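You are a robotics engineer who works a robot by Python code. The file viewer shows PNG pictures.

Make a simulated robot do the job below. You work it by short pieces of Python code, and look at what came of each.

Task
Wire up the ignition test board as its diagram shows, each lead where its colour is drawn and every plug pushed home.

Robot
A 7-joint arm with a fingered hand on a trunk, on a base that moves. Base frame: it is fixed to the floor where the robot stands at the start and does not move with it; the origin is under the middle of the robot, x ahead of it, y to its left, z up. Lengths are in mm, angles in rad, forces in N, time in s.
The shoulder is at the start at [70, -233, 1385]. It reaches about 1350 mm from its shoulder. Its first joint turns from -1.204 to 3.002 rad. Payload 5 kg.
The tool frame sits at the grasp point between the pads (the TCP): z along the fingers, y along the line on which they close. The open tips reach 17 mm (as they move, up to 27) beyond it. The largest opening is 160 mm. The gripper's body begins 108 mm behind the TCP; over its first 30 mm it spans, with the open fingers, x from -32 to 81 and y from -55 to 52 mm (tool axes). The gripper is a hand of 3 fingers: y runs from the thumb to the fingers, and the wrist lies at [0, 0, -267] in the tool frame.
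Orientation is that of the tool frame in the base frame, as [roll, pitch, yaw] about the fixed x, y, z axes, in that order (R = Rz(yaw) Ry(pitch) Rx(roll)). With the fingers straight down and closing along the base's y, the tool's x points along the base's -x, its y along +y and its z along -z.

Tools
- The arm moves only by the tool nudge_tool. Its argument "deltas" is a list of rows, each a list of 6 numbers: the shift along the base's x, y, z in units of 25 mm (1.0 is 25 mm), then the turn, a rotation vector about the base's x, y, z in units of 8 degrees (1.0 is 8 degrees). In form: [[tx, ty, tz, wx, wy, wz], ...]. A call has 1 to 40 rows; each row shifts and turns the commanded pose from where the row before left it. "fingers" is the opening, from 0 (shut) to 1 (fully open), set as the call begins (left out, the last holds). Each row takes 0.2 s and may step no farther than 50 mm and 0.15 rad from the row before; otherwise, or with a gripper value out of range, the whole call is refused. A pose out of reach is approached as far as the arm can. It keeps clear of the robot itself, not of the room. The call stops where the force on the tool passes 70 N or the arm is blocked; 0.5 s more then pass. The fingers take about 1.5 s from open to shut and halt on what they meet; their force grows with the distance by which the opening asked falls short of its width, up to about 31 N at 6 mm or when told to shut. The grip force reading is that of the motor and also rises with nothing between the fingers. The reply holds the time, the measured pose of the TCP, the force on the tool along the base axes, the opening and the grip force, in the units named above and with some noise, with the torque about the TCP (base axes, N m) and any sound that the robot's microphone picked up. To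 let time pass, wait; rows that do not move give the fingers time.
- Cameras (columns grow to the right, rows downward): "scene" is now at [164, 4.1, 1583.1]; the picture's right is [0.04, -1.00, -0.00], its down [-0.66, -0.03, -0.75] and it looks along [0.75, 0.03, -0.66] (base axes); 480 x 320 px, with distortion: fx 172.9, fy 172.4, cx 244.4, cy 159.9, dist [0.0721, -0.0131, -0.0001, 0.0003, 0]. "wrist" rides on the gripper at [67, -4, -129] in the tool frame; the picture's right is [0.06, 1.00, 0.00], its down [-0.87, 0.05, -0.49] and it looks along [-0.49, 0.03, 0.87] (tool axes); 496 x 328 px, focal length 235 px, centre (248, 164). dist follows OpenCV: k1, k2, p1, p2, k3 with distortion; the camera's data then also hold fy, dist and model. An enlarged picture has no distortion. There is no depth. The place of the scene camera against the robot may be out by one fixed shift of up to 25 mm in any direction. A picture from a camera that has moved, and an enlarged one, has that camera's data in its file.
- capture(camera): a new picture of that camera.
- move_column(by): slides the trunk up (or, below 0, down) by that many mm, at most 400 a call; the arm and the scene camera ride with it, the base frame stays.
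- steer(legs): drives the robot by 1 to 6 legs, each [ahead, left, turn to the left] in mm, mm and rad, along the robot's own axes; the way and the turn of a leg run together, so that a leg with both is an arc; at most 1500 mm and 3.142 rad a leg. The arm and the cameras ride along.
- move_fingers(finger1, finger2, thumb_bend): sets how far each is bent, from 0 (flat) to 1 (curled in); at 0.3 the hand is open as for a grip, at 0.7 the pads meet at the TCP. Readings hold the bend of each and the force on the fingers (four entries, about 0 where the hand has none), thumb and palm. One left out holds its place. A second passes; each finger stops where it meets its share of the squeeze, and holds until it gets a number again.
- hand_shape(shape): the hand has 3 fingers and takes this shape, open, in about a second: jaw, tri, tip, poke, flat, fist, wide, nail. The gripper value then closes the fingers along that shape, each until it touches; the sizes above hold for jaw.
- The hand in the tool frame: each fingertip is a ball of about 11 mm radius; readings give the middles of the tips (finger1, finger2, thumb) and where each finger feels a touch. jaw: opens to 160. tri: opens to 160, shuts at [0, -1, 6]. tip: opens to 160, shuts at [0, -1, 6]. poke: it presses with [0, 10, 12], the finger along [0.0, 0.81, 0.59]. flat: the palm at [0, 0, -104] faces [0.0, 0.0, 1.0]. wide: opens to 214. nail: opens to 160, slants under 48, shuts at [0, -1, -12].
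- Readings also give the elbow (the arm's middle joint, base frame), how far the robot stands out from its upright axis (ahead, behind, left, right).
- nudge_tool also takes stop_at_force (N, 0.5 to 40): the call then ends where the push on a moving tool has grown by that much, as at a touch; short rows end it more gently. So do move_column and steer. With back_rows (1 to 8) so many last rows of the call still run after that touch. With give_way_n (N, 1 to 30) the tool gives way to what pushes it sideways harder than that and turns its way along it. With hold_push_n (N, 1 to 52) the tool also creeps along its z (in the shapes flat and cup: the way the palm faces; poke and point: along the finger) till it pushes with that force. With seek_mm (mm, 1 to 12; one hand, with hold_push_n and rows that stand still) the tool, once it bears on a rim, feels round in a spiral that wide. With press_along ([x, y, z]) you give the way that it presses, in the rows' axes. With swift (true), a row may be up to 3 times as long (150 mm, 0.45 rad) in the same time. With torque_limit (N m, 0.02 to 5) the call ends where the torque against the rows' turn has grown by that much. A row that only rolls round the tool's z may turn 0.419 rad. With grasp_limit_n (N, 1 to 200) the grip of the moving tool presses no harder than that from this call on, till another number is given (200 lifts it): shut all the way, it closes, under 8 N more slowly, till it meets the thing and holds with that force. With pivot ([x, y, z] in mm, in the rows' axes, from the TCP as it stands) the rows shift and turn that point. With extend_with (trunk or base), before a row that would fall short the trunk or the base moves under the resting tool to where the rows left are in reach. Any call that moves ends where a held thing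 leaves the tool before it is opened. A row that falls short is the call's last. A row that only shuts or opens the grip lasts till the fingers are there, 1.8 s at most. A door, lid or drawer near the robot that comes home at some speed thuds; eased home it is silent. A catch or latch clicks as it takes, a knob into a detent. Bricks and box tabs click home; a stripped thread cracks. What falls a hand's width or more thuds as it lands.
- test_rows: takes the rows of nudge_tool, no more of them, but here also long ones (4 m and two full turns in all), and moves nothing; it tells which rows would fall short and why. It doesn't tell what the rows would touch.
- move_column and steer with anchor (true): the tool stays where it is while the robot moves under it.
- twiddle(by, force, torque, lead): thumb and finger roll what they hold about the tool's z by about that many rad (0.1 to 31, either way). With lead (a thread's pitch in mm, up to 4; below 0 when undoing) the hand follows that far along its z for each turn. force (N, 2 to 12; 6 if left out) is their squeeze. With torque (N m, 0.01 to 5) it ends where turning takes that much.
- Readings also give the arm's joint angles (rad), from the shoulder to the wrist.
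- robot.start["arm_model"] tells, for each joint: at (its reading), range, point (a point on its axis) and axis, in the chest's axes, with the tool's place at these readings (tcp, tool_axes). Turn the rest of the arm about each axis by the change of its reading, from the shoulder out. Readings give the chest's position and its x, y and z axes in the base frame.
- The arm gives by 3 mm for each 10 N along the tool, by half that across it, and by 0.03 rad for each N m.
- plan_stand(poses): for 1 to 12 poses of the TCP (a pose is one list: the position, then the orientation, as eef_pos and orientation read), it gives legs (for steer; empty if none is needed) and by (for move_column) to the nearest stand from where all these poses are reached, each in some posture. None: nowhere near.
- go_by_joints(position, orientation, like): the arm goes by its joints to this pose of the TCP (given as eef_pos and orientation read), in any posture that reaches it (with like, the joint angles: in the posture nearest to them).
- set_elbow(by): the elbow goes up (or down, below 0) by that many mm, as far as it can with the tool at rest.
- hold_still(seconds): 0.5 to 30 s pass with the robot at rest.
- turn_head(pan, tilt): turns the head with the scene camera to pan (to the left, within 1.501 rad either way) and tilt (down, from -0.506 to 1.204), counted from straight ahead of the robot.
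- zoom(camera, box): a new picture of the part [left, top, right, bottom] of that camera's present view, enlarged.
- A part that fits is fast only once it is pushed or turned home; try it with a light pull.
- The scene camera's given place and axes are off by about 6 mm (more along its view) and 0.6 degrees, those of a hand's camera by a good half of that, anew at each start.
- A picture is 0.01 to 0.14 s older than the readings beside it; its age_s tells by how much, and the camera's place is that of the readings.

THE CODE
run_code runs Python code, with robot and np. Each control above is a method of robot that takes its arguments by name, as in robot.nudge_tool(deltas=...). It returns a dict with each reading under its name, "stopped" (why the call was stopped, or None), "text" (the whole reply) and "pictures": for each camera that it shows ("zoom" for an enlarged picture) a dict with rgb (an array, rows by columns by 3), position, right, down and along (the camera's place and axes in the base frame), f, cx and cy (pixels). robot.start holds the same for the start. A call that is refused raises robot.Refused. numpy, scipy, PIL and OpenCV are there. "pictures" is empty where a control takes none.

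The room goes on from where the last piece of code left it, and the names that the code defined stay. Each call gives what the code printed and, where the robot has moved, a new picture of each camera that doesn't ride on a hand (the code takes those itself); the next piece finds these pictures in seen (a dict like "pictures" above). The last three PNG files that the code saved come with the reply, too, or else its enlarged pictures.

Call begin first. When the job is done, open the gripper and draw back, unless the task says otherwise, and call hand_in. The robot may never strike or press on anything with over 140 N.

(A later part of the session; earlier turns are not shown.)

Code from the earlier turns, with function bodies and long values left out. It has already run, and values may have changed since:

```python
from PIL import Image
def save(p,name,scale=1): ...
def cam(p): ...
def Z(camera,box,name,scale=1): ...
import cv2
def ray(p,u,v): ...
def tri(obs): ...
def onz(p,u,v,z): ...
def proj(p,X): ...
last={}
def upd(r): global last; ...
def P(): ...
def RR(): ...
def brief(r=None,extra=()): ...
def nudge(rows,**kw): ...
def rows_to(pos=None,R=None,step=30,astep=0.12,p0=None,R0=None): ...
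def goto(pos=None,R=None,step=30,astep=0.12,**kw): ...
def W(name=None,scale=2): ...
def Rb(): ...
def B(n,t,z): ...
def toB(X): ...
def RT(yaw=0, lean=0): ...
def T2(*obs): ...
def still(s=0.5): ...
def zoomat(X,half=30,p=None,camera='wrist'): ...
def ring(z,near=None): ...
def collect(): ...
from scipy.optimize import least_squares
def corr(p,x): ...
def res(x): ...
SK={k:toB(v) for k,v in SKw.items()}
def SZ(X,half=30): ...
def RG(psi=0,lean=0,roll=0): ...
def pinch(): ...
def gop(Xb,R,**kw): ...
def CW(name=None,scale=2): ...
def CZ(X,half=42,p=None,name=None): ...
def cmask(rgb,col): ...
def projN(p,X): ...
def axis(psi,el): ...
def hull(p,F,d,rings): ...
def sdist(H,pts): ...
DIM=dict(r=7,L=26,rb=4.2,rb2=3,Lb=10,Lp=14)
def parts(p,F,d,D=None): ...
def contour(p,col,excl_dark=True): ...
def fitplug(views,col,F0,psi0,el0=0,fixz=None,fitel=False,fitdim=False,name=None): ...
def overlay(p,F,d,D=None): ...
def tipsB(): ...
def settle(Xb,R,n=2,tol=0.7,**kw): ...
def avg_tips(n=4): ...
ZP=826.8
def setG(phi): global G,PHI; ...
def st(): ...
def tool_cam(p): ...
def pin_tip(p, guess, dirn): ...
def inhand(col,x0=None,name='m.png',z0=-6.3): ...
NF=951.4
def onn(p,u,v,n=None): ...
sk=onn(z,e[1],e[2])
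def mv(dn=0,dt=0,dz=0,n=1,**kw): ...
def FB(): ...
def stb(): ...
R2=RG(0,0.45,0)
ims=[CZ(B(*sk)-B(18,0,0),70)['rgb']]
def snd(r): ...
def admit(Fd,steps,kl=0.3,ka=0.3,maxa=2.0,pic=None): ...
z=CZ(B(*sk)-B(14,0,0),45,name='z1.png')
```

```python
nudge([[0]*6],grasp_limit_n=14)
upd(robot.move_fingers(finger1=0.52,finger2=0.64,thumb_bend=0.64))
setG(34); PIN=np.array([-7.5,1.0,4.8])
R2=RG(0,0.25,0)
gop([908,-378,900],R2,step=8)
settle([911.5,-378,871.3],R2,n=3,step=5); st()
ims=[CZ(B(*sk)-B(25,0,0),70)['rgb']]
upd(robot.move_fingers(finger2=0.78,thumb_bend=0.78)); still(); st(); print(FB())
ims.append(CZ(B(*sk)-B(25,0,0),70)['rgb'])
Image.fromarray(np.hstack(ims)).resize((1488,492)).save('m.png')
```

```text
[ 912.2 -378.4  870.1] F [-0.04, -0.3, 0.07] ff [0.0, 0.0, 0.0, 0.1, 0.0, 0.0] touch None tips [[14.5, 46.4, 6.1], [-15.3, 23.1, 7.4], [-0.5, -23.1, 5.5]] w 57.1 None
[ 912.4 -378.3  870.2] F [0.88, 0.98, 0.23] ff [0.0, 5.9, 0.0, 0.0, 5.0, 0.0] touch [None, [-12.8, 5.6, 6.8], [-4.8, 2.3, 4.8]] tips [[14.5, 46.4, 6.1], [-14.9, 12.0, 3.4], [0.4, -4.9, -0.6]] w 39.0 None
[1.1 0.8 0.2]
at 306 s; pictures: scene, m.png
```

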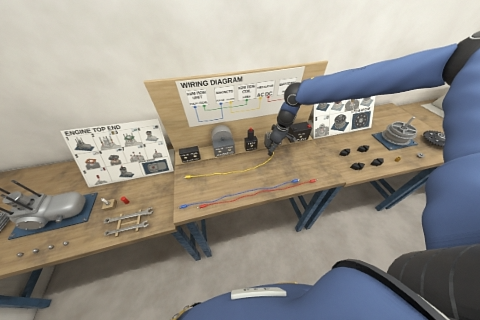

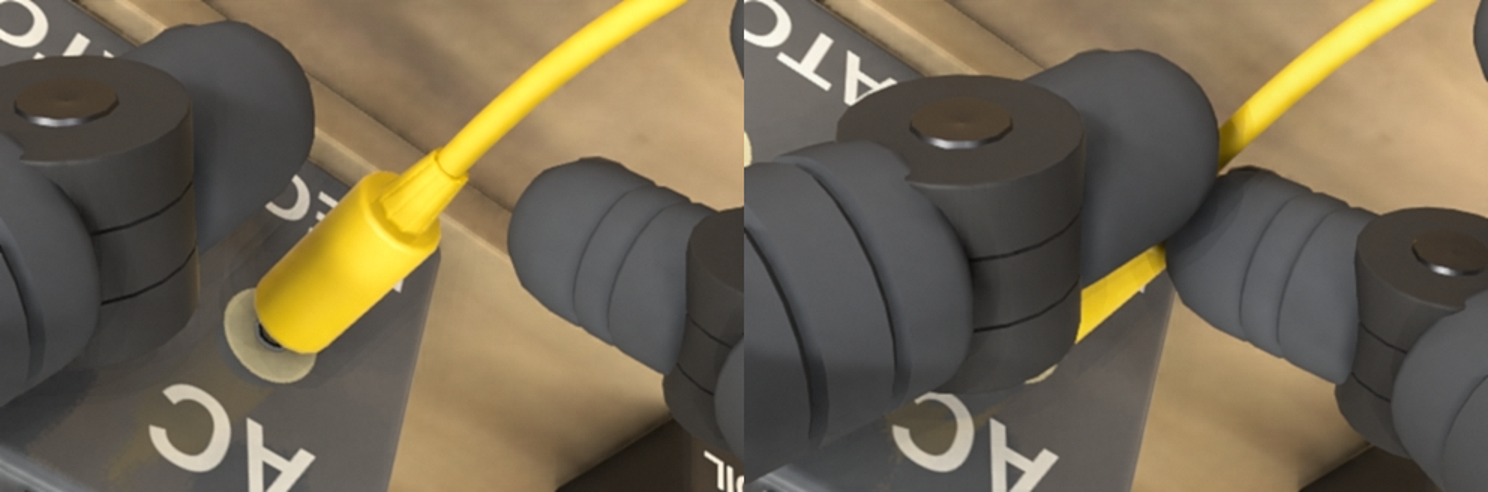

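```python
upd(robot.move_fingers(finger2=0.65,thumb_bend=0.65))
PIN=np.array([-8,3.0,1.8])
settle([912.5,-377,871.0],R2,n=3,step=5); st()
upd(robot.move_fingers(finger2=0.78,thumb_bend=0.78)); still(); st(); print(FB())
def Mpin(tipB):
    r=P()-B(*tipB); return toB(np.array(last['wrist_torque'])*1000+np.cross(r,last.get('mean force') or last['ft_force']))
def admit(Fd,steps,kt=0.4,kz=0.15,ka=0.4,maxa=2.0,stopn=None):
    for i in range(steps):
        F=FB(); dn=float(np.clip((Fd+F[0])*ka,-maxa,maxa)); dt=np.clip(F[1]*kt,-2,2); dz=np.clip(F[2]*kz,-1,1)
        d=B(dn,dt,dz)/25
        r=nudge([[*d,0,0,0]]+[[0]*6]*3)
        ex=[l for l in r['text'].split('\n') if 'sound' in l or 'click' in l]
        print(i,'pin',toB(pinch()),'F',FB(),'ff',last['finger forces'][1],last['finger forces'][4],(last.get('touch') or [0])[1:],np.array(last['fingertips'][1:])[:,1:].ravel(),ex,r['stopped'] or '')
        if max(last['finger forces'][4],last['finger forces'][1])<1.5: print('lost grip'); break
        if stopn and toB(pinch())[0]>stopn: break
admit(12,12,stopn=925)
z=CZ(B(*sk)-B(18,0,0),70,name='z1.png')
```

```text
[ 913.  -377.7  869.1] F [-0.19, 0.07, 0.47] ff [0.1, 0.0, 0.0, 0.0, 0.0, 0.0] touch None tips [[14.5, 46.4, 6.1], [-15.6, 21.1, 6.6], [0.0, -21.6, 4.7]] w 55.3 None
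[ 912.6 -378.5  870. ] F [-0.34, 0.93, -0.13] ff [0.1, 6.7, 0.0, 0.1, 4.7, 0.0] touch [None, [-14.7, 5.5, 3.7], [-7.4, 1.1, 2.3]] tips [[14.5, 46.4, 6.1], [-15.7, 13.9, 3.5], [0.0, -6.9, 1.0]] w 39.8 None
[-0.1  1.  -0.1]
0 pin [ 913.2 -378.1  870.1] F [-4.6  1.2  0.4] ff 7.6 5.2 [[-16.2, 6.0, 3.2], [-6.9, 1.4, 2.0]] [13.9  3.5 -4.9  0. ] [] 
1 pin [ 914.8 -376.3  869.6] F [-8.   1.   0.4] ff 8.8 6.4 [[-16.2, 7.0, 2.9], [-7.1, -0.1, 2.2]] [13.9  3.5 -4.9  0. ] [] 
2 pin [ 915.6 -376.7  870.2] F [-10.2   0.1   0. ] ff 9.0 8.0 [[-16.2, 6.2, 3.2], [-8.0, -1.5, 2.0]] [13.9  3.5 -4.9  0. ] [] 
3 pin [ 915.6 -376.6  870.2] F [-10.3  -0.1  -0.2] ff 9.1 8.0 [[-16.3, 7.3, 2.6], [-7.8, -1.2, 2.1]] [13.9  3.5 -4.9  0. ] [] 
4 pin [ 914.9 -377.3  868.9] F [-12.4   0.    0.2] ff 9.7 8.6 [[-16.5, 6.7, 3.1], [-8.0, -1.1, 1.8]] [15.3  2.5 -3.6  0.3] [] 
5 pin [ 915.  -377.4  868.9] F [-12.3  -0.1   0.4] ff 9.7 8.7 [[-16.0, 7.4, 3.5], [-7.5, -1.2, 2.1]] [15.3  2.5 -3.6  0.3] [] 
6 pin [ 915.3 -377.6  869.3] F [-12.7   0.3   0.2] ff 9.9 8.2 [[-16.6, 7.6, 2.9], [-7.9, 0.4, 2.1]] [15.2  3.8 -3.6  0.3] [] 
7 pin [ 915.3 -377.6  869. ] F [-10.9   0.1   0.7] ff 9.4 8.0 [[-16.2, 7.3, 3.3], [-8.1, -0.1, 2.4]] [15.2  3.8 -3.6  0.3] [] 
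8 pin [ 915.3 -377.6  869. ] F [-11.1  -0.1   0.2] ff 9.4 7.9 [[-16.2, 7.3, 2.7], [-8.1, -0.6, 2.1]] [15.2  3.8 -3.6  0.3] [] 
9 pin [ 916.7 -377.4  869.7] F [-12.3   0.1   0.3] ff 10.1 8.0 [[-16.5, 8.1, 3.2], [-8.7, -0.2, 1.8]] [15.2  3.8 -3.6  0.3] [] 
10 pin [ 916.7 -377.4  869.7] F [-12.6   0.4   0.3] ff 10.0 8.0 [[-15.7, 8.2, 3.0], [-7.5, 0.4, 2.3]] [15.2  3.8 -3.6  0.3] [] 
11 pin [ 916.9 -377.1  869.2] F [-13.1  -0.9   0.6] ff 9.9 9.4 [[-15.9, 8.1, 2.7], [-7.7, -1.5, 1.5]] [15.2  3.8 -3.6  0.3] []
at 323 s; pictures: scene, z1.png
```

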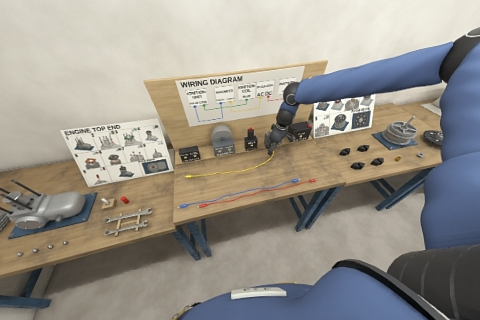

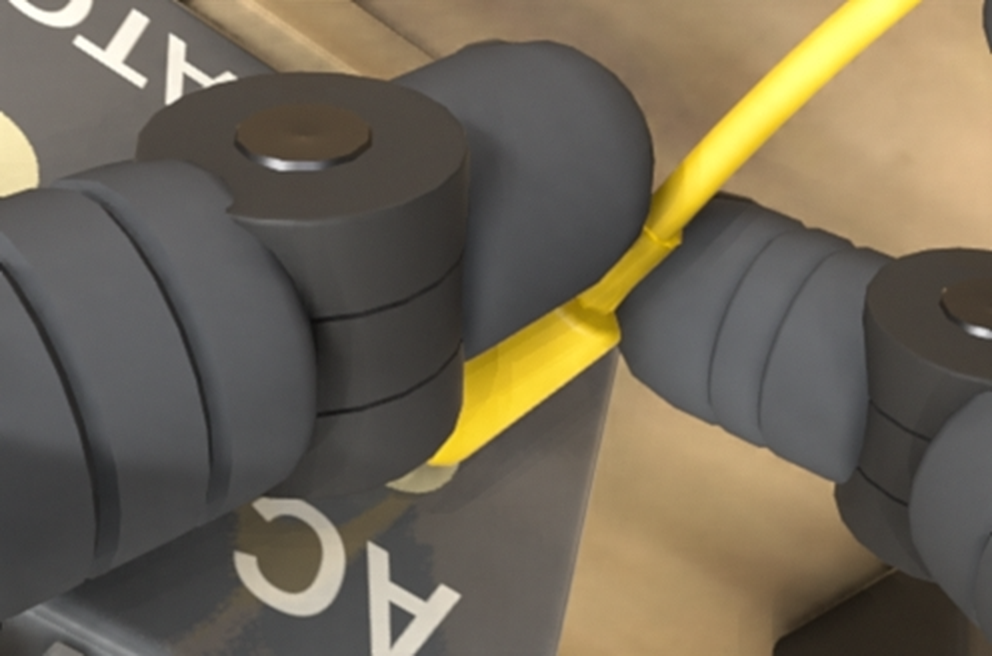

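```python
admit(18,4,stopn=926)
admit(24,5,stopn=926)
z=CZ(B(*sk)-B(18,0,0),70,name='z1.png')
```

```text
0 pin [ 918.  -378.   869.6] F [-13.5  -1.2   0.1] ff 9.8 9.5 [[-15.8, 8.2, 3.6], [-8.0, -0.7, 2.3]] [15.7  4.3 -3.4 -1.7] [] 
1 pin [ 921.  -378.1  870.3] F [-10.9   0.4   0. ] ff 10.1 7.7 [[-16.1, 8.0, 2.6], [-8.3, -0.3, 2.3]] [15.7  4.3 -3.5 -0.2] [] 
2 pin [ 921.3 -378.1  869.8] F [-14.1  -0.7   1.7] ff 10.4 9.7 [[-16.3, 8.2, 2.6], [-8.1, -0.2, 2.8]] [15.7  4.3 -3.6 -1.4] [] 
3 pin [ 920.9 -377.7  869.9] F [-16.  -1.   1.] ff 11.1 10.1 [[-16.0, 7.8, 3.2], [-8.0, 0.0, 2.2]] [15.7  4.3 -3.6 -0.6] [] 
0 pin [ 922.1 -378.5  869.3] F [-20.3  -0.7   0.8] ff 12.2 11.8 [[-15.6, 8.3, 2.9], [-7.8, 0.5, 0.6]] [17.6  3.8 -3.6 -0.6] [] 
1 pin [ 922.6 -379.6  870.2] F [-22.9  -0.9   0.8] ff 12.7 14.0 [[-15.8, 9.5, 3.0], [-7.9, 1.3, 0.9]] [17.6  4.4 -1.7 -1.4] [] 
2 pin [ 922.7 -379.7  870.3] F [-22.8  -1.2   1.4] ff 12.5 14.1 [[-16.1, 10.1, 3.1], [-7.6, 1.5, 1.2]] [17.6  4.4 -2.  -2.3] [] 
3 pin [ 923.6 -379.7  870. ] F [-23.8  -0.7   1.7] ff 12.7 15.0 [[-14.5, 11.5, 2.4], [-8.6, 1.0, 1.0]] [17.6  4.4 -2.2 -1.4] [] 
4 pin [ 923.6 -380.1  870.4] F [-22.4  -0.6  -0.2] ff 12.3 13.3 [[-14.8, 10.9, 4.1], [-8.0, 0.9, 1.0]] [19.2  4.3 -2.2 -1.4] []
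at 331 s; pictures: scene, z1.png
```

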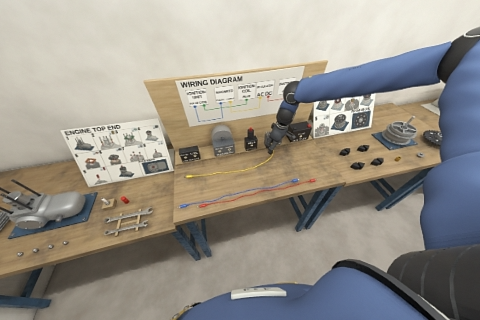

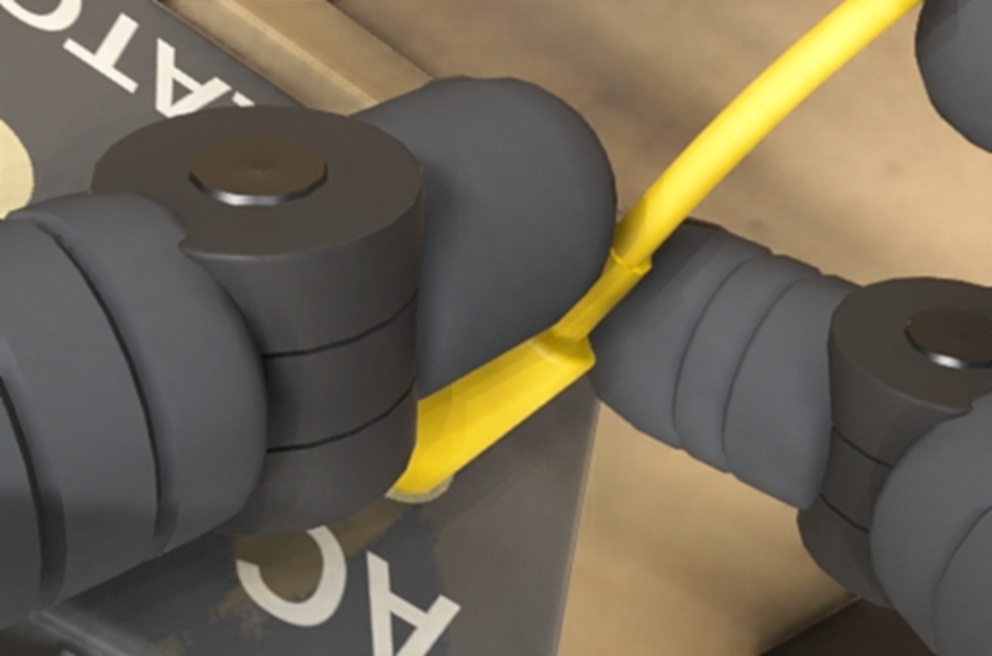

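```python
def release2():
    for i in range(4):
        F=FB()
        if -F[0]<3: break
        d=B(F[0]*0.4,F[1]*0.3,0)/25; nudge([[*d,0,0,0]]+[[0]*6]*3)
    stb()
    upd(robot.move_fingers(finger2=0.65,thumb_bend=0.65)); stb()
    mv(-6,0,0); mv(-4,0,30,n=4); stb()
def inspect(k,col,name='z1.png',name2='z2.png'):
    s_=SK[k]
    goto(B(s_[0]+22,s_[1],s_[2]+135)+B(-60,0,0)*0,None) if False else None
    R=RT(0,-0.0); goto(B(s_[0]-45,s_[1],s_[2]+60),R,step=12); still()
    z=CZ(B(*s_)-B(14,0,0),42,name=name)
    F,ps=fitplug([z],col,[NF-2,s_[1],s_[2]],0,fixz=s_[2],name=name2); print('gap',round(NF-F[0],1)); return z
release2()
z=inspect('AC','y')
```

```text
pin [ 920.1 -380.3  869.6] F [ 0.7  1.4 -0.7] ff [0.0, 6.4, 0.0, 0.0, 4.4, 0.0] w 37.8 None []
pin [ 919.9 -380.3  870.1] F [ 0.2  0.4 -0.3] ff [0.1, 0.0, 0.0, 0.0, 0.0, 0.0] w 54.6 None []
pin [ 910.3 -379.5  900.5] F [-0.  -0.5 -0.1] ff [0.0, 0.0, 0.1, 0.1, 0.0, 0.0] w 54.6 None []
front [ 951.7 -377.5  872. ] psi -0.0 el 0.0 rms 0.08 [513] 
gap -0.3
at 337 s; pictures: scene, z1.png, z2.png
```

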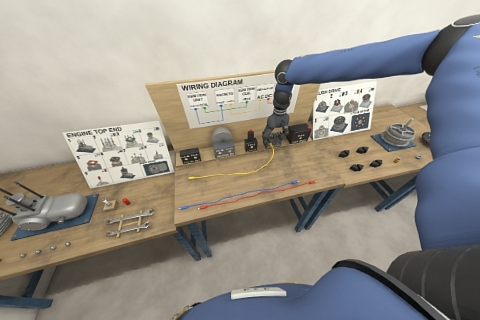

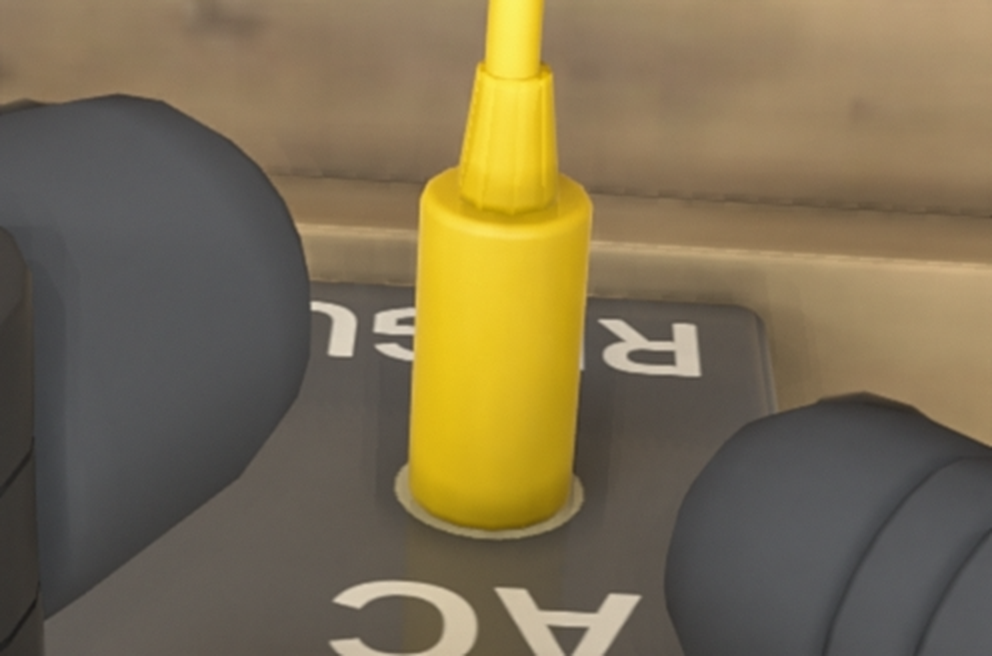

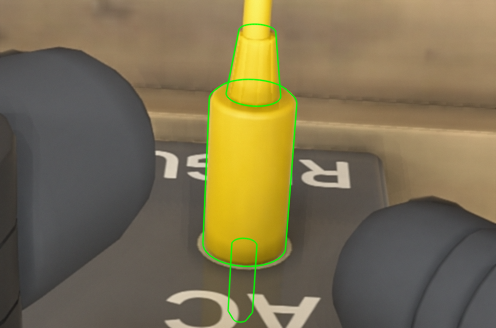

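```python
goto(B(850,-370,980),RT(0,0))
upd(robot.hand_shape(shape='nail')); nudge([[0]*6]*2,fingers=28/160,grasp_limit_n=6)
robot.turn_head(pan=-0.05,tilt=0.85)
sc=robot.capture(camera='scene')['pictures']['scene']
zs=robot.zoom(camera='scene',box=[180,110,360,230])['pictures']['zoom']; save(zs,'z2.png',2)
def blobs(p,col,z=None,k=7):
    m=cmask(p['rgb'],col); m=cv2.morphologyEx(m,cv2.MORPH_OPEN,np.ones((k,k),np.uint8))
    n,l,s,c=cv2.connectedComponentsWithStats(m)
    return [(toB(onz(p,*(c[i]+.5),z or ZP)),int(s[i][4])) for i in range(1,n)]
for c in 'ybr': print(c,blobs(zs,c,k=5))
```

```text
y [(array([ 960.6, -383.5,  826.8]), 40), (array([847.9, 100. , 826.8]), 130)]
b [(array([ 687.2, -403.5,  826.8]), 99), (array([689. , 144.8, 826.8]), 100)]
r [(array([1129.9, -302. ,  826.8]), 66), (array([1062.3, -684.6,  826.8]), 65), (array([ 665. , -486.1,  826.8]), 129), (array([667.5,  59.7, 826.8]), 120)]
at 343 s; pictures: scene, z2.png
```

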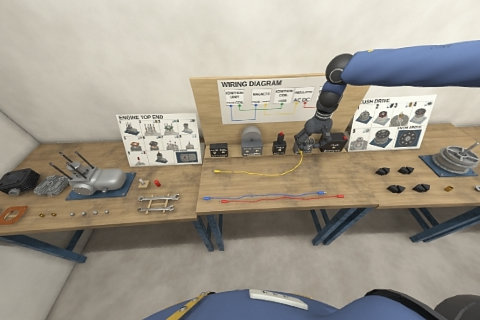

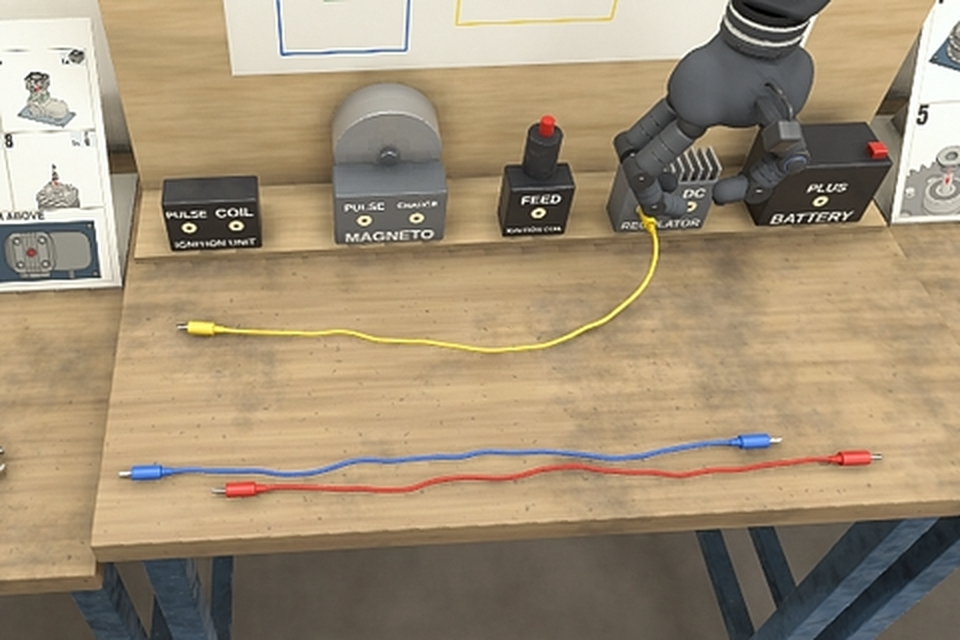

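```python
def hover(col,c,psi):
    global PIN
    setG(10); PIN=np.array([-7.5,-0.5,-7.0])
    gop([c[0],c[1],960],RG(psi,0,0),step=35)
    gop([c[0],c[1],880],RG(psi,0,0),step=20); still()
    v=CZ(B(c[0],c[1],ZP),60)
    bl=sorted(blobs(v,col,k=25),key=lambda b:np.linalg.norm(b[0][:2]-np.array(c[:2])))
    c=bl[0][0]
    F,ps=fitplug([v],col,c+13*toB(axis(psi,0)),psi,fixz=ZP,name='z1.png')
    F,ps=fitplug([v],col,F,ps,fixz=ZP,name='z1.png')
    return F,ps
def setdown(col,F,ps,s=14):
    tg=F-s*toB(axis(ps,0)); Rg=RG(ps,0,0)
    settle(np.r_[tg[:2],ZP+12],Rg,n=2,step=10)
    v=CZ(B(*tg),70); F,ps=fitplug([v],col,F,ps,fixz=ZP)
    tg=F-s*toB(axis(ps,0)); Rg=RG(ps,0,0)
    settle(np.r_[tg[:2],ZP+3],Rg,n=2,step=5)
    nudge([[0]*6]*6,hold_push_n=3); st(); print('target',tg)
    CZ(B(*tg),70,name='z2.png'); return F,ps
Fy,psy=hover('y',[848,100],1.5)
```

```text
front [853.8 114.  826.8] psi 82.1 el 0.0 rms 0.13 [396] 
front [853.8 114.  826.8] psi 82.1 el 0.0 rms 0.13 [396]
at 348 s; pictures: scene, z1.png
```

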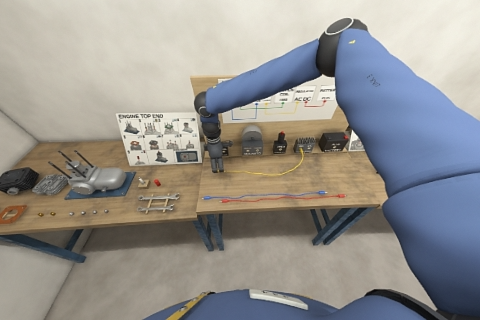

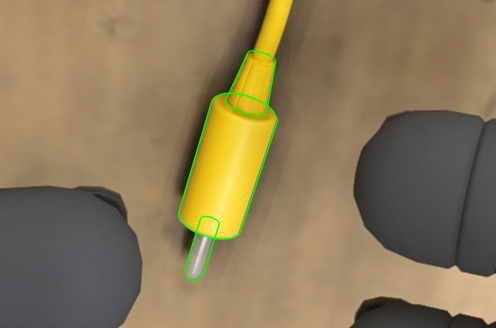

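```python
Fy,psy=setdown('y',Fy,psy,s=13.5)
```

```text
front [853.2 114.7 826.8] psi 82.1 el 0.0 rms 0.13 [415] 
[852.3 101.2 826.2] F [0.02, 0.14, -0.13] ff [0.0, 0.0, 0.0, 0.0, 0.0, 0.0] touch None tips [[15.1, 23.6, -12.5], [-14.6, 24.2, -11.6], [0.3, -26.2, -12.8]] w 29.3 None
target [851.3 101.3 826.8]
at 355 s; pictures: scene, z2.png
```

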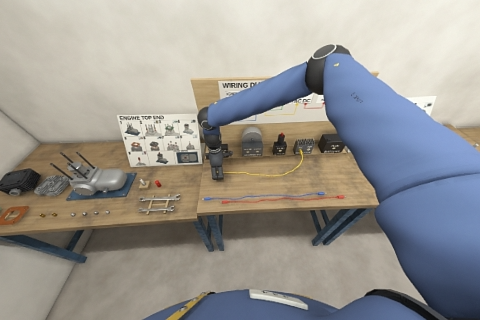

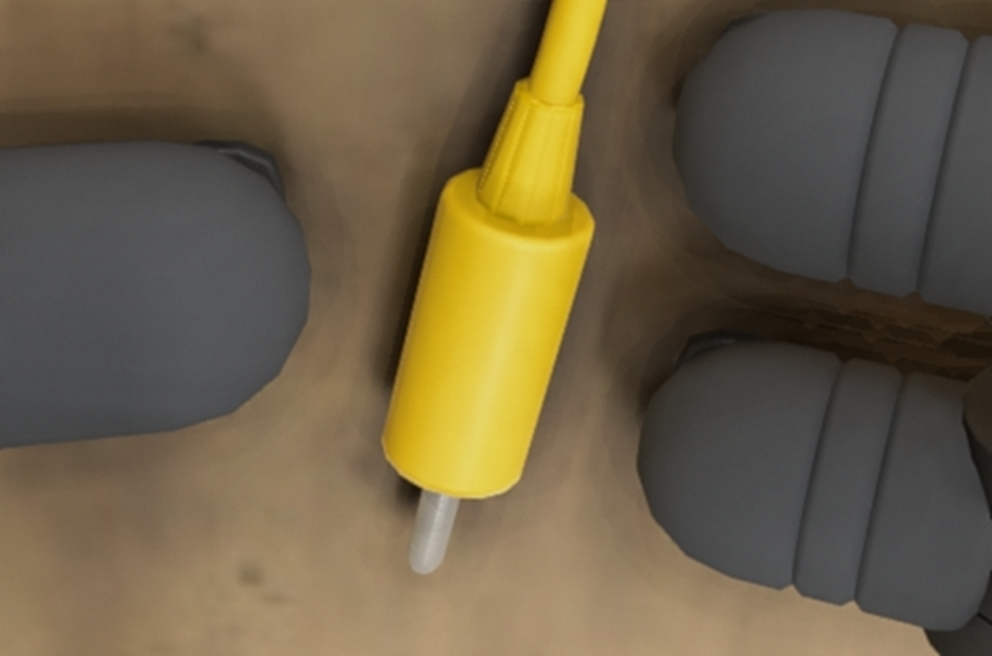

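```python
def grab():
    for i in range(4):
        nudge([[0]*6]*5,hold_push_n=3)
        if FB()[2]>2: break
    st()
    v=CZ(pinch(),70)
    nudge([[0]*6]*5,fingers=0,grasp_limit_n=6,hold_push_n=3); still(); st()
    nudge([[0,0,3/25,0,0,0]]*4); still(); st()
    v2=CZ(pinch(),70)
    Image.fromarray(np.hstack([v['rgb'],v2['rgb']])).resize((1488,492)).save('m.png')
grab()
```

```text
[852.5 101.4 825.9] F [-0.02, -0.62, 2.7] ff [2.0, 1.5, 0.0, 0.0, 0.3, 0.0] touch [[17.5, 19.1, -2.1], [-12.0, 18.3, -0.5], None] tips [[15.1, 23.6, -12.5], [-14.6, 24.2, -11.6], [0.3, -26.2, -12.8]] w 28.0 None
[852.5 101.3 825.7] F [-0.29, -0.32, 3.83] ff [2.6, 3.9, 0.0, 0.0, 6.8, 0.1] touch [[15.3, 6.4, -8.4], [-14.5, 4.9, -6.5], [-0.5, -8.9, -9.2]] tips [[15.4, 12.5, -12.5], [-14.4, 11.3, -11.7], [0.1, -16.6, -12.8]] w 6.1 None
[852.4 102.  837.2] F [-0.17, 0.41, 0.13] ff [1.8, 2.8, 0.0, 0.1, 5.1, 0.0] touch [[16.5, 3.9, -9.0], [-14.0, 3.4, -8.7], [-1.4, -7.7, -9.9]] tips [[15.4, 12.5, -12.5], [-14.7, 12.3, -11.8], [0.1, -16.6, -12.8]] w 5.8 None
at 360 s; pictures: scene, m.png
```

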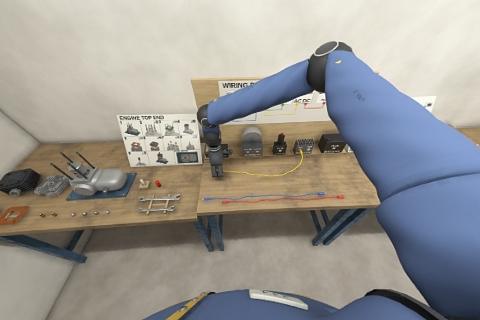

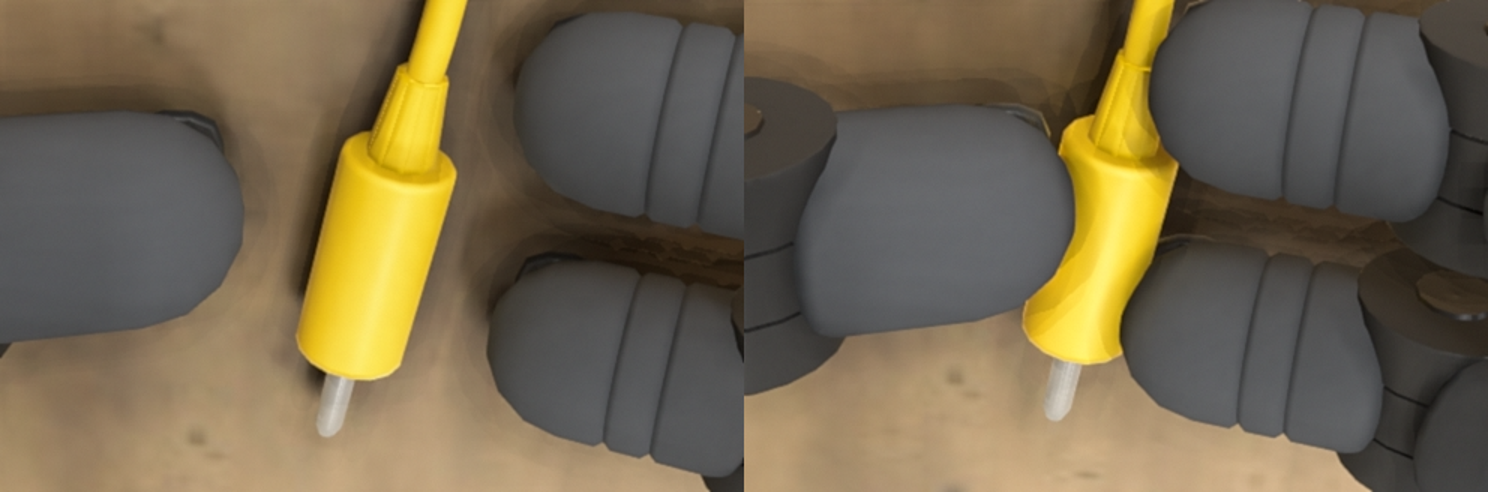

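```python
nudge([[0]*6]*3,fingers=0,grasp_limit_n=8)
setG(8); PIN=np.array([-34.5,-6,-8.0])
gop([850,100,875],RG(1.2,0,0),step=10,astep=0.08)
gop([850,20,875],RG(0.3,0,0),step=12,astep=0.08); st()
gop([870,-120,875],RG(0,0,0),step=12,astep=0.08); st()
k='Mc'
settle([925,SK[k][1],872],RG(0,0,0),n=1,step=8); st()
z=CZ(pinch()+B(4,0,0),70,name='z1.png')
xh,Fh,dh=inhand('y',x0=[-21,-4,-7,0.14,0.05])
```

```text
[850.5  18.6 874.4] F [0.3, 0.2, 0.2] ff [2.6, 3.9, 0.1, 0.0, 7.2, 0.0] touch [[15.4, 4.5, -9.1], [-13.8, 3.9, -9.4], [-1.3, -7.0, -9.6]] tips [[15.4, 12.5, -12.5], [-15.1, 12.0, -10.9], [0.1, -16.6, -12.8]] w 4.6 None
[ 869.1 -120.4  875.5] F [-0.8, -0.1, -0.5] ff [2.7, 3.9, 0.0, 0.1, 7.1, 0.1] touch [[14.4, 4.1, -8.8], [-13.5, 3.3, -8.6], [-0.6, -6.5, -9.8]] tips [[15.4, 12.5, -12.5], [-15.1, 12.0, -10.9], [0.1, -16.6, -12.8]] w 4.6 None
[ 925.5 -126.6  872.7] F [0.26, 0.09, -0.26] ff [2.6, 4.0, 0.0, 0.1, 7.0, 0.0] touch [[15.3, 4.7, -9.1], [-13.7, 2.7, -9.4], [-0.4, -6.9, -9.9]] tips [[15.4, 12.5, -12.5], [-15.1, 12.0, -10.9], [0.1, -16.6, -12.8]] w 4.6 None
inhand front [-21.1  -5.4  -6.7] tip [-35.   -7.4  -7. ] phi 8.3 el 1.2 rms 0.1 204
at 371 s; pictures: scene, z1.png, m.png
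```

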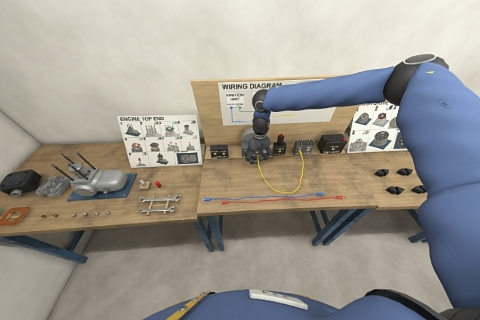

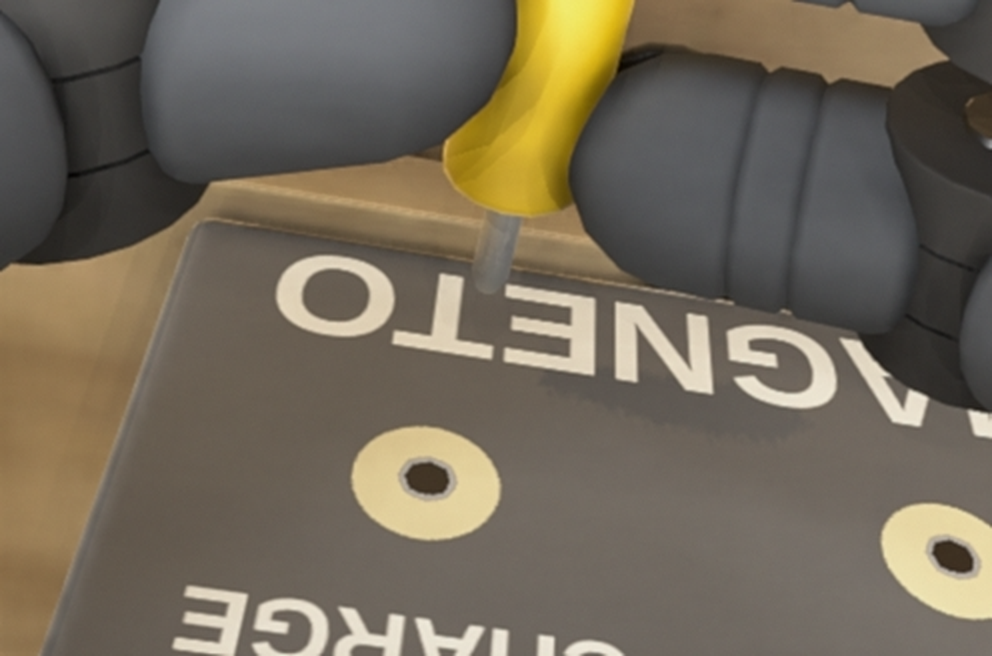

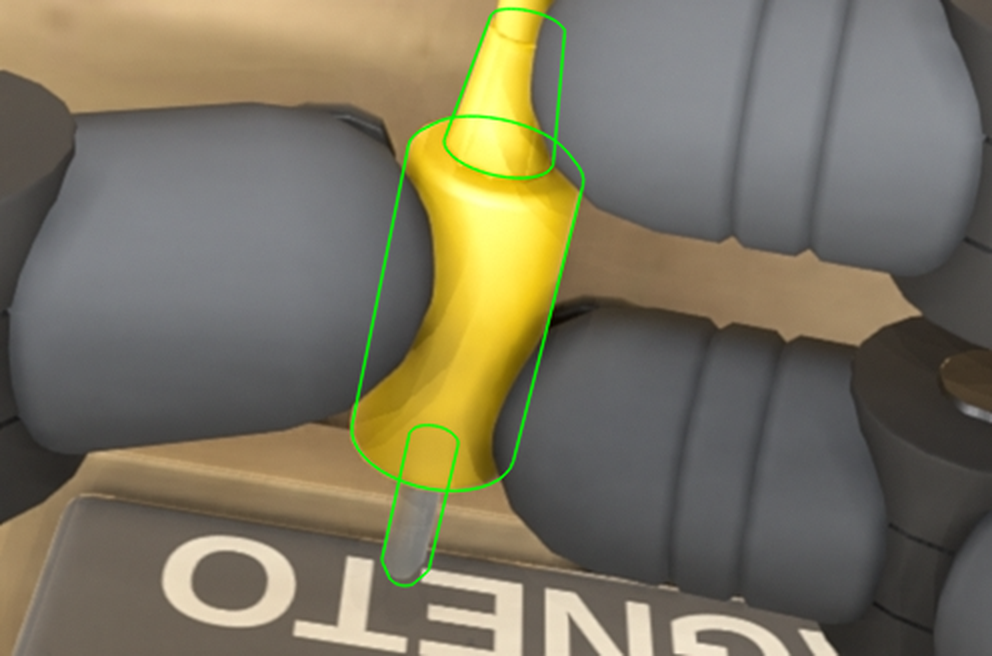

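```python
import inspect as _i
def inhand(col,x0=None,name='m.png',z0=-6.5):
    global TIPC,PIN
    still(); z=CZ(P()+RR().apply([-10,-1,-7]),62); q=tool_cam(z)
    q['position']=np.array([67.4,-3.7,-129.8])
    c=contour(q,col); hsv=cv2.cvtColor(q['rgb'],cv2.COLOR_RGB2HSV).astype(int)
    grey=((hsv[...,1]<45)&(hsv[...,2]<150)).astype(np.uint8)
    grey=cv2.dilate(cv2.morphologyEx(grey,cv2.MORPH_OPEN,np.ones((5,5),np.uint8)),np.ones((9,9),np.uint8))
    c=c[grey[c[:,1].astype(int),c[:,0].astype(int)]==0]
    x=np.array(x0 if x0 is not None else [-21,-4,z0,0.12,0.0],float); k=145/q['f']
    def un(x): return x[:3],np.array([-np.cos(x[3])*np.cos(x[4]),-np.sin(x[3])*np.cos(x[4]),-np.sin(x[4])])
    for gate,fs in [(5,2),(3,1),(1.5,0.4),(0.8,0.2)]:
        F,d=un(x); Hs=parts(q,F,d); sd=np.minimum(sdist(Hs[0],c),sdist(Hs[1],c))*k
        e=projN(q,np.array([F-d*(DIM['L']+DIM['Lb']-1.5),F])); ax=(e[1]-e[0])/np.linalg.norm(e[1]-e[0])
        cc=c[(np.abs(sd)<gate)&((c-e[0])@ax>0)]
        def f(x):
            F,d=un(x); Hs=parts(q,F,d); o=(np.minimum(sdist(Hs[0],cc),sdist(Hs[1],cc))+0.5)*k
            return np.r_[np.sign(o)*fs*np.sqrt(2*(np.sqrt(1+(o/fs)**2)-1)),((F-d*18)[2]-z0)*2,x[4]*10]
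        s=least_squares(f,x,x_scale=[1,1,1,.03,.03]); x=s.x
    F,d=un(x); tip=F+d*13.5
    TIPC=np.array([q['right'],q['down'],q['along']])@(tip-q['position']); PIN=tip; setG(np.degrees(x[3]))
    print('inhand front',F,'tip',tip,'phi',round(np.degrees(x[3]),1),'el',round(np.degrees(x[4]),1),'rms',round(float(np.sqrt(np.mean(s.fun**2))),2),len(cc))
    if name: Image.fromarray(overlay(q,F,d)).resize((992,656),Image.LANCZOS).save(name)
    return x,F,d
def ringfit(z,guess):
    # outer edge of the brass ring, on the face plane, robust circle fit
    im=z['rgb'].astype(float); g=cv2.GaussianBlur(im,(0,0),1.0); Y=g[...,0]+g[...,1]-1.0*g[...,2]
    c=np.array(guess[1:],float)
    for it,(r0,r1) in enumerate([(4.5,12),(6,10),(7,9)]):
        pts=[]
        for a in np.linspace(0,2*np.pi,72,endpoint=False):
            rs=np.linspace(r0,r1,60); X=np.array([B(NF,c[0]+r*np.cos(a),c[1]+r*np.sin(a)) for r in rs]); uv=projN(z,X)-0.5
            v=cv2.remap(Y.astype(np.float32),uv[None,:,0].astype(np.float32),uv[None,:,1].astype(np.float32),cv2.INTER_LINEAR)[0]
            gd=v[:-2]-v[2:]; j=np.argmax(gd)
            if gd[j]>2: pts.append(c+rs[j+1]*np.array([np.cos(a),np.sin(a)]))
        pts=np.array(pts)
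        best=None
        for dx in np.arange(-4,4.1,0.4)/(it+1):
            for dy in np.arange(-4,4.1,0.4)/(it+1):
                sc=np.exp(-((np.linalg.norm(pts-c-[dx,dy],axis=1)-RINGR)/0.4)**2).sum()
                if best is None or sc>best[0]: best=(sc,c+[dx,dy])
        c=best[1]
    return np.r_[NF,c],best[0]
RINGR=7.5
def rel(k,name=None):
    still(); z=CZ(B(*SK[k])-B(6,0,0),55)
    h,sc=ringfit(z,SK[k]); tip=toB(np.array(z['position'])+np.array([z['right'],z['down'],z['along']]).T@TIPC)
    im=z['rgb'].copy()
    for X,c in((h,(0,255,0)),(tip,(255,0,255))):
        u=proj(z,B(*X)); cv2.drawMarker(im,(int(u[0]),int(u[1])),c,cv2.MARKER_CROSS,10,1)
    if name: Image.fromarray(im).resize((992,656),Image.LANCZOS).save(name)
    print('hole',h,'score',round(sc),'tip',tip,'d',h-tip,'F',FB()); return h-tip,im
e=ring(z,proj(z,B(*SK['Mc']))); print(onn(z,e[1],e[2]), np.linalg.norm(onn(z,e[1]+e[4]/2,e[2])-onn(z,e[1],e[2])))
inhand('y')
gop([935,SK[k][1],872],RG(0,0,0),step=5)
d,_=rel('Mc','z1.png')
```

```text
[ 951.4 -129.8  872.4] 7.66093305156144
inhand front [-21.5  -6.1  -6.7] tip [-34.9  -8.1  -6.8] phi 8.5 el 0.5 rms 0.14 213
hole [ 951.4 -131.2  873.9] score 68 tip [ 935.3 -131.5  872. ] d [16.1  0.2  1.8] F [ 0.1 -0.1 -0.4]
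at 373 s; pictures: scene, m.png, z1.png
```

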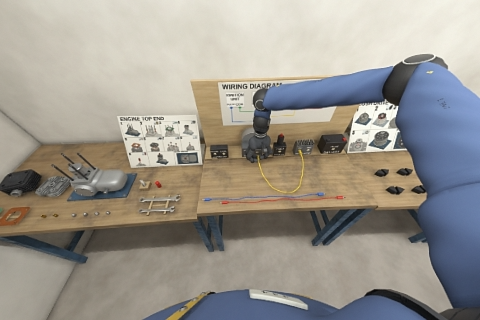

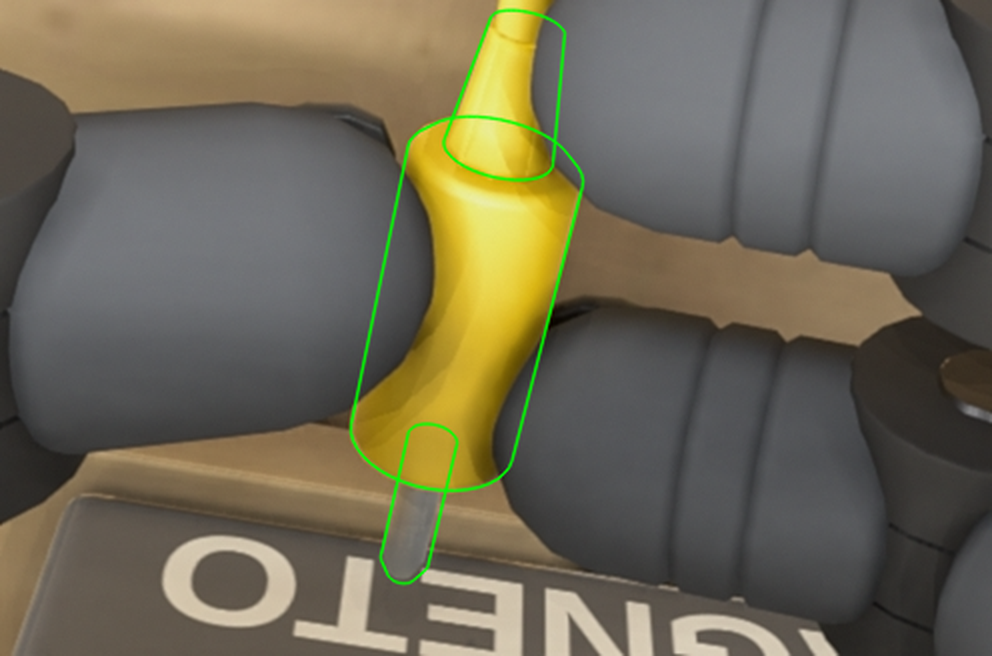

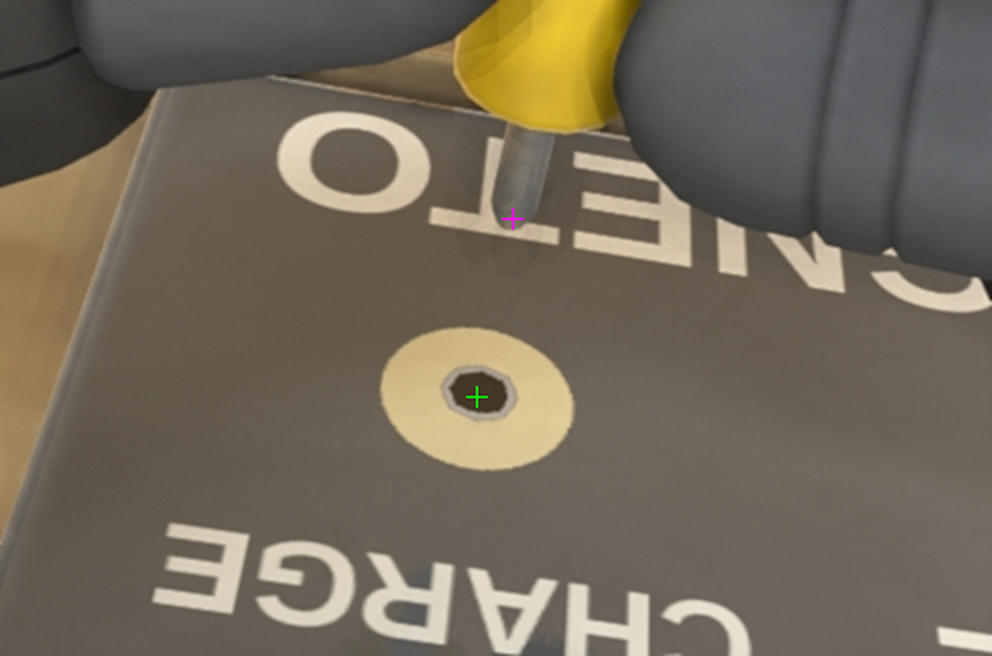

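```python
def approach(k):
    d,im0=rel(k)
    for goal in (7,3):
        mv(d[0]-goal,d[1],d[2]-0.5,n=3,stop_at_force=2.5); d,im=rel(k)
    if np.hypot(d[1],d[2]-0.5)>1.0:
        mv(0,d[1],d[2]-0.5); d,im=rel(k)
    mv(d[0]+3.5,0,0,n=7,stop_at_force=2.5); stb(); d,im2=rel(k)
    Image.fromarray(np.hstack([im,im2])).resize((1488,492),Image.LANCZOS).save('m.png'); return d
d=approach('Mc')
```

```text
hole [ 951.4 -131.1  873.7] score 67 tip [ 935.2 -131.4  872. ] d [16.2  0.3  1.7] F [0.1 0.2 0. ]
hole [ 951.4 -131.4  872.5] score 71 tip [ 942.1 -131.7  872.2] d [9.3 0.3 0.3] F [-0.1  0.1 -0.4]
hole [ 951.4 -131.8  873.1] score 63 tip [ 949.3 -131.3  872.9] d [ 2.1 -0.5  0.2] F [-0.   0.3  0.3]
pin [ 954.4 -133.7  873.8] F [-0.3  0.4 -0.3] ff [2.6, 3.9, 0.1, 0.0, 6.6, 0.1] w 4.6 stopped in row 7: the force on the tool changed by as much as was asked; the commanded pose now lies on the row's line, as far along as the tool got []
hole [ 951.4 -131.8  872.5] score 65 tip [ 953.3 -132.2  873.6] d [-1.9  0.4 -1.1] F [-1.4  0.4 -0.6]
at 379 s; pictures: scene, m.png
```

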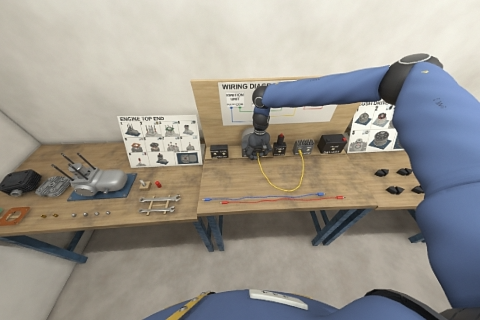

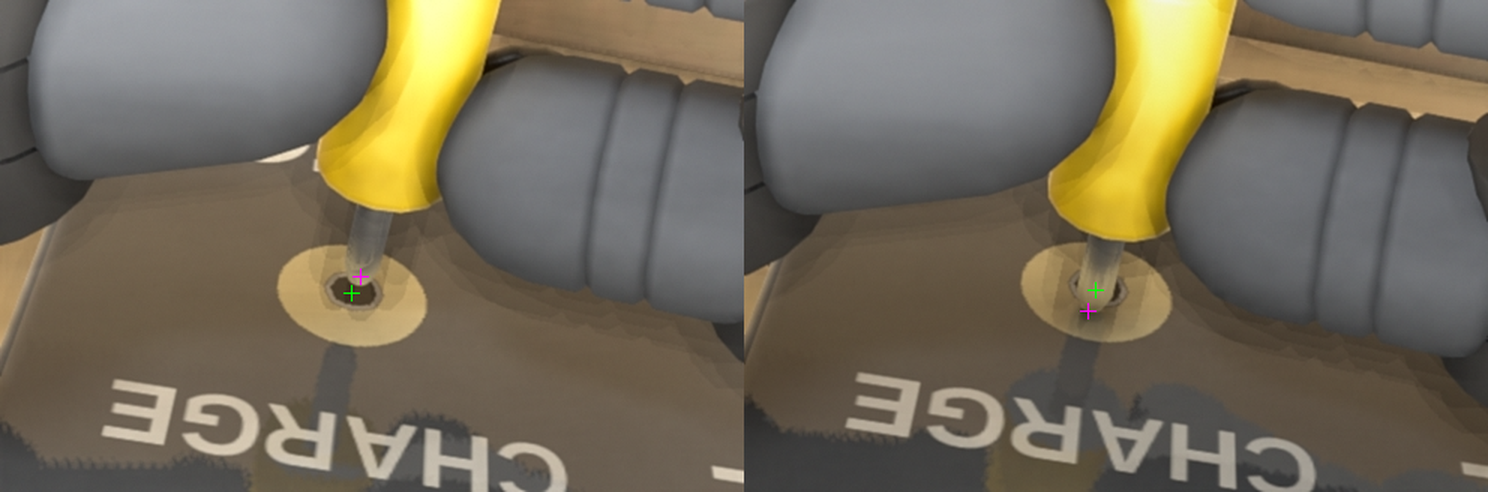

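```python
mv(0,0.3,-2.2,n=2); d,im=rel(k)
mv(2,0,0,n=2,stop_at_force=4); d,im2=rel(k)
Image.fromarray(np.hstack([im,im2])).resize((1488,492),Image.LANCZOS).save('m.png'); st()
```

```text
hole [ 951.4 -131.4  874.6] score 61 tip [ 954.6 -131.5  871.6] d [-3.2  0.   3. ] F [-0.  -0.  -0.1]
hole [ 951.4 -132.3  873.1] score 64 tip [ 956.1 -132.6  871.6] d [-4.7  0.2  1.5] F [-1.   0.1 -0.7]
[ 956.6 -133.8  872.1] F [-0.97, -0.1, -0.67] ff [2.4, 3.8, 0.1, 0.0, 6.3, 0.0] touch [[15.8, 4.0, -9.0], [-14.4, 2.8, -8.2], [-1.2, -7.0, -9.9]] tips [[15.2, 11.5, -11.7], [-15.1, 12.0, -10.9], [0.1, -16.6, -12.8]] w 4.6 None
at 382 s; pictures: scene, m.png
```

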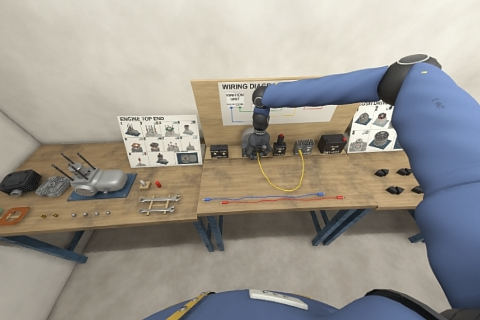

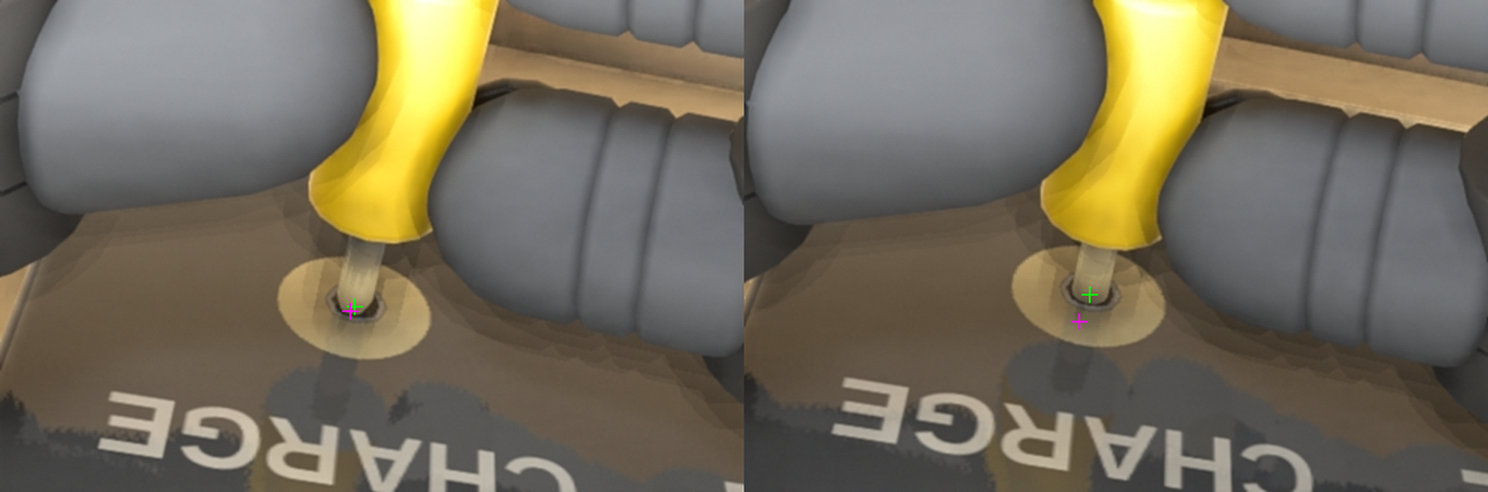

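```python
def feed(k,Fd=9.5,steps=9):
    nudge([[0]*6]*3,fingers=0,grasp_limit_n=10)
    for i in range(steps):
        F=FB(); dn=float(np.clip((Fd+F[0])*0.4,0.3,1.8)); dt=np.clip(F[1]*0.3,-1,1); dz=np.clip(F[2]*0.3,-1,1)
        d=B(dn,dt,dz)/25; nudge([[*d,0,0,0]]+[[0]*6]*3)
        t=last.get('touch'); print(i,toB(pinch()),FB(),last['finger forces'][:2],last['finger forces'][4],t)
        if t is None or t[2] is None: break
        if t[1] is not None and t[1][0]<-17.3 and -FB()[0]>6: break
        if -FB()[0]>Fd+1.5: break
    CZ(B(*SK[k])-B(12,0,0),62,name='z1.png')
feed(k)
```

```text
0 [ 956.6 -132.5  870.1] [-2.3  0.   0.2] [2.9, 4.8] 7.7 [[14.9, 3.5, -7.8], [-13.7, 2.8, -9.3], [-0.6, -7.2, -10.3]]
1 [ 960.1 -132.4  869.8] [-3.4  0.4  0. ] [2.8, 4.7] 7.8 [[14.5, 4.4, -8.0], [-13.5, 3.4, -9.7], [-0.9, -7.3, -10.1]]
2 [ 962.8 -131.2  870.2] [-2.9 -0.8  0.2] [2.6, 3.6] 7.1 [[14.8, 3.7, -7.2], [-13.4, 2.5, -9.6], [-1.1, -6.3, -8.2]]
3 [ 964.3 -131.7  869.7] [-3.7  0.   1. ] [1.8, 2.8] 4.6 [[14.8, 3.6, -6.4], [-13.9, 2.9, -7.8], [-1.6, -7.5, -7.6]]
4 [ 964.1 -132.   870.2] [-4.7 -0.4  0.8] [3.5, 4.9] 7.8 [[15.6, 4.4, -4.4], [-14.7, 4.2, -8.2], [-4.3, -7.3, -4.8]]
5 [ 964.4 -132.2  870.5] [-6.8  1.3  1.6] [3.8, 7.1] 8.5 [[15.7, 3.7, -3.4], [-15.9, 3.7, -8.0], [-3.9, -7.5, -5.3]]
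6 [ 965.1 -133.1  870.3] [-9.9  0.6  0.9] [4.5, 7.3] 8.7 [[14.5, 4.3, -4.5], [-16.6, 4.7, -7.5], [-4.1, -7.3, -4.6]]
7 [ 965.1 -133.1  870.3] [-10.1   0.2   0.5] [4.5, 7.4] 8.8 [[15.0, 3.7, -4.1], [-18.2, 5.2, -8.0], [-4.9, -6.8, -4.9]]
at 390 s; pictures: scene, z1.png
```

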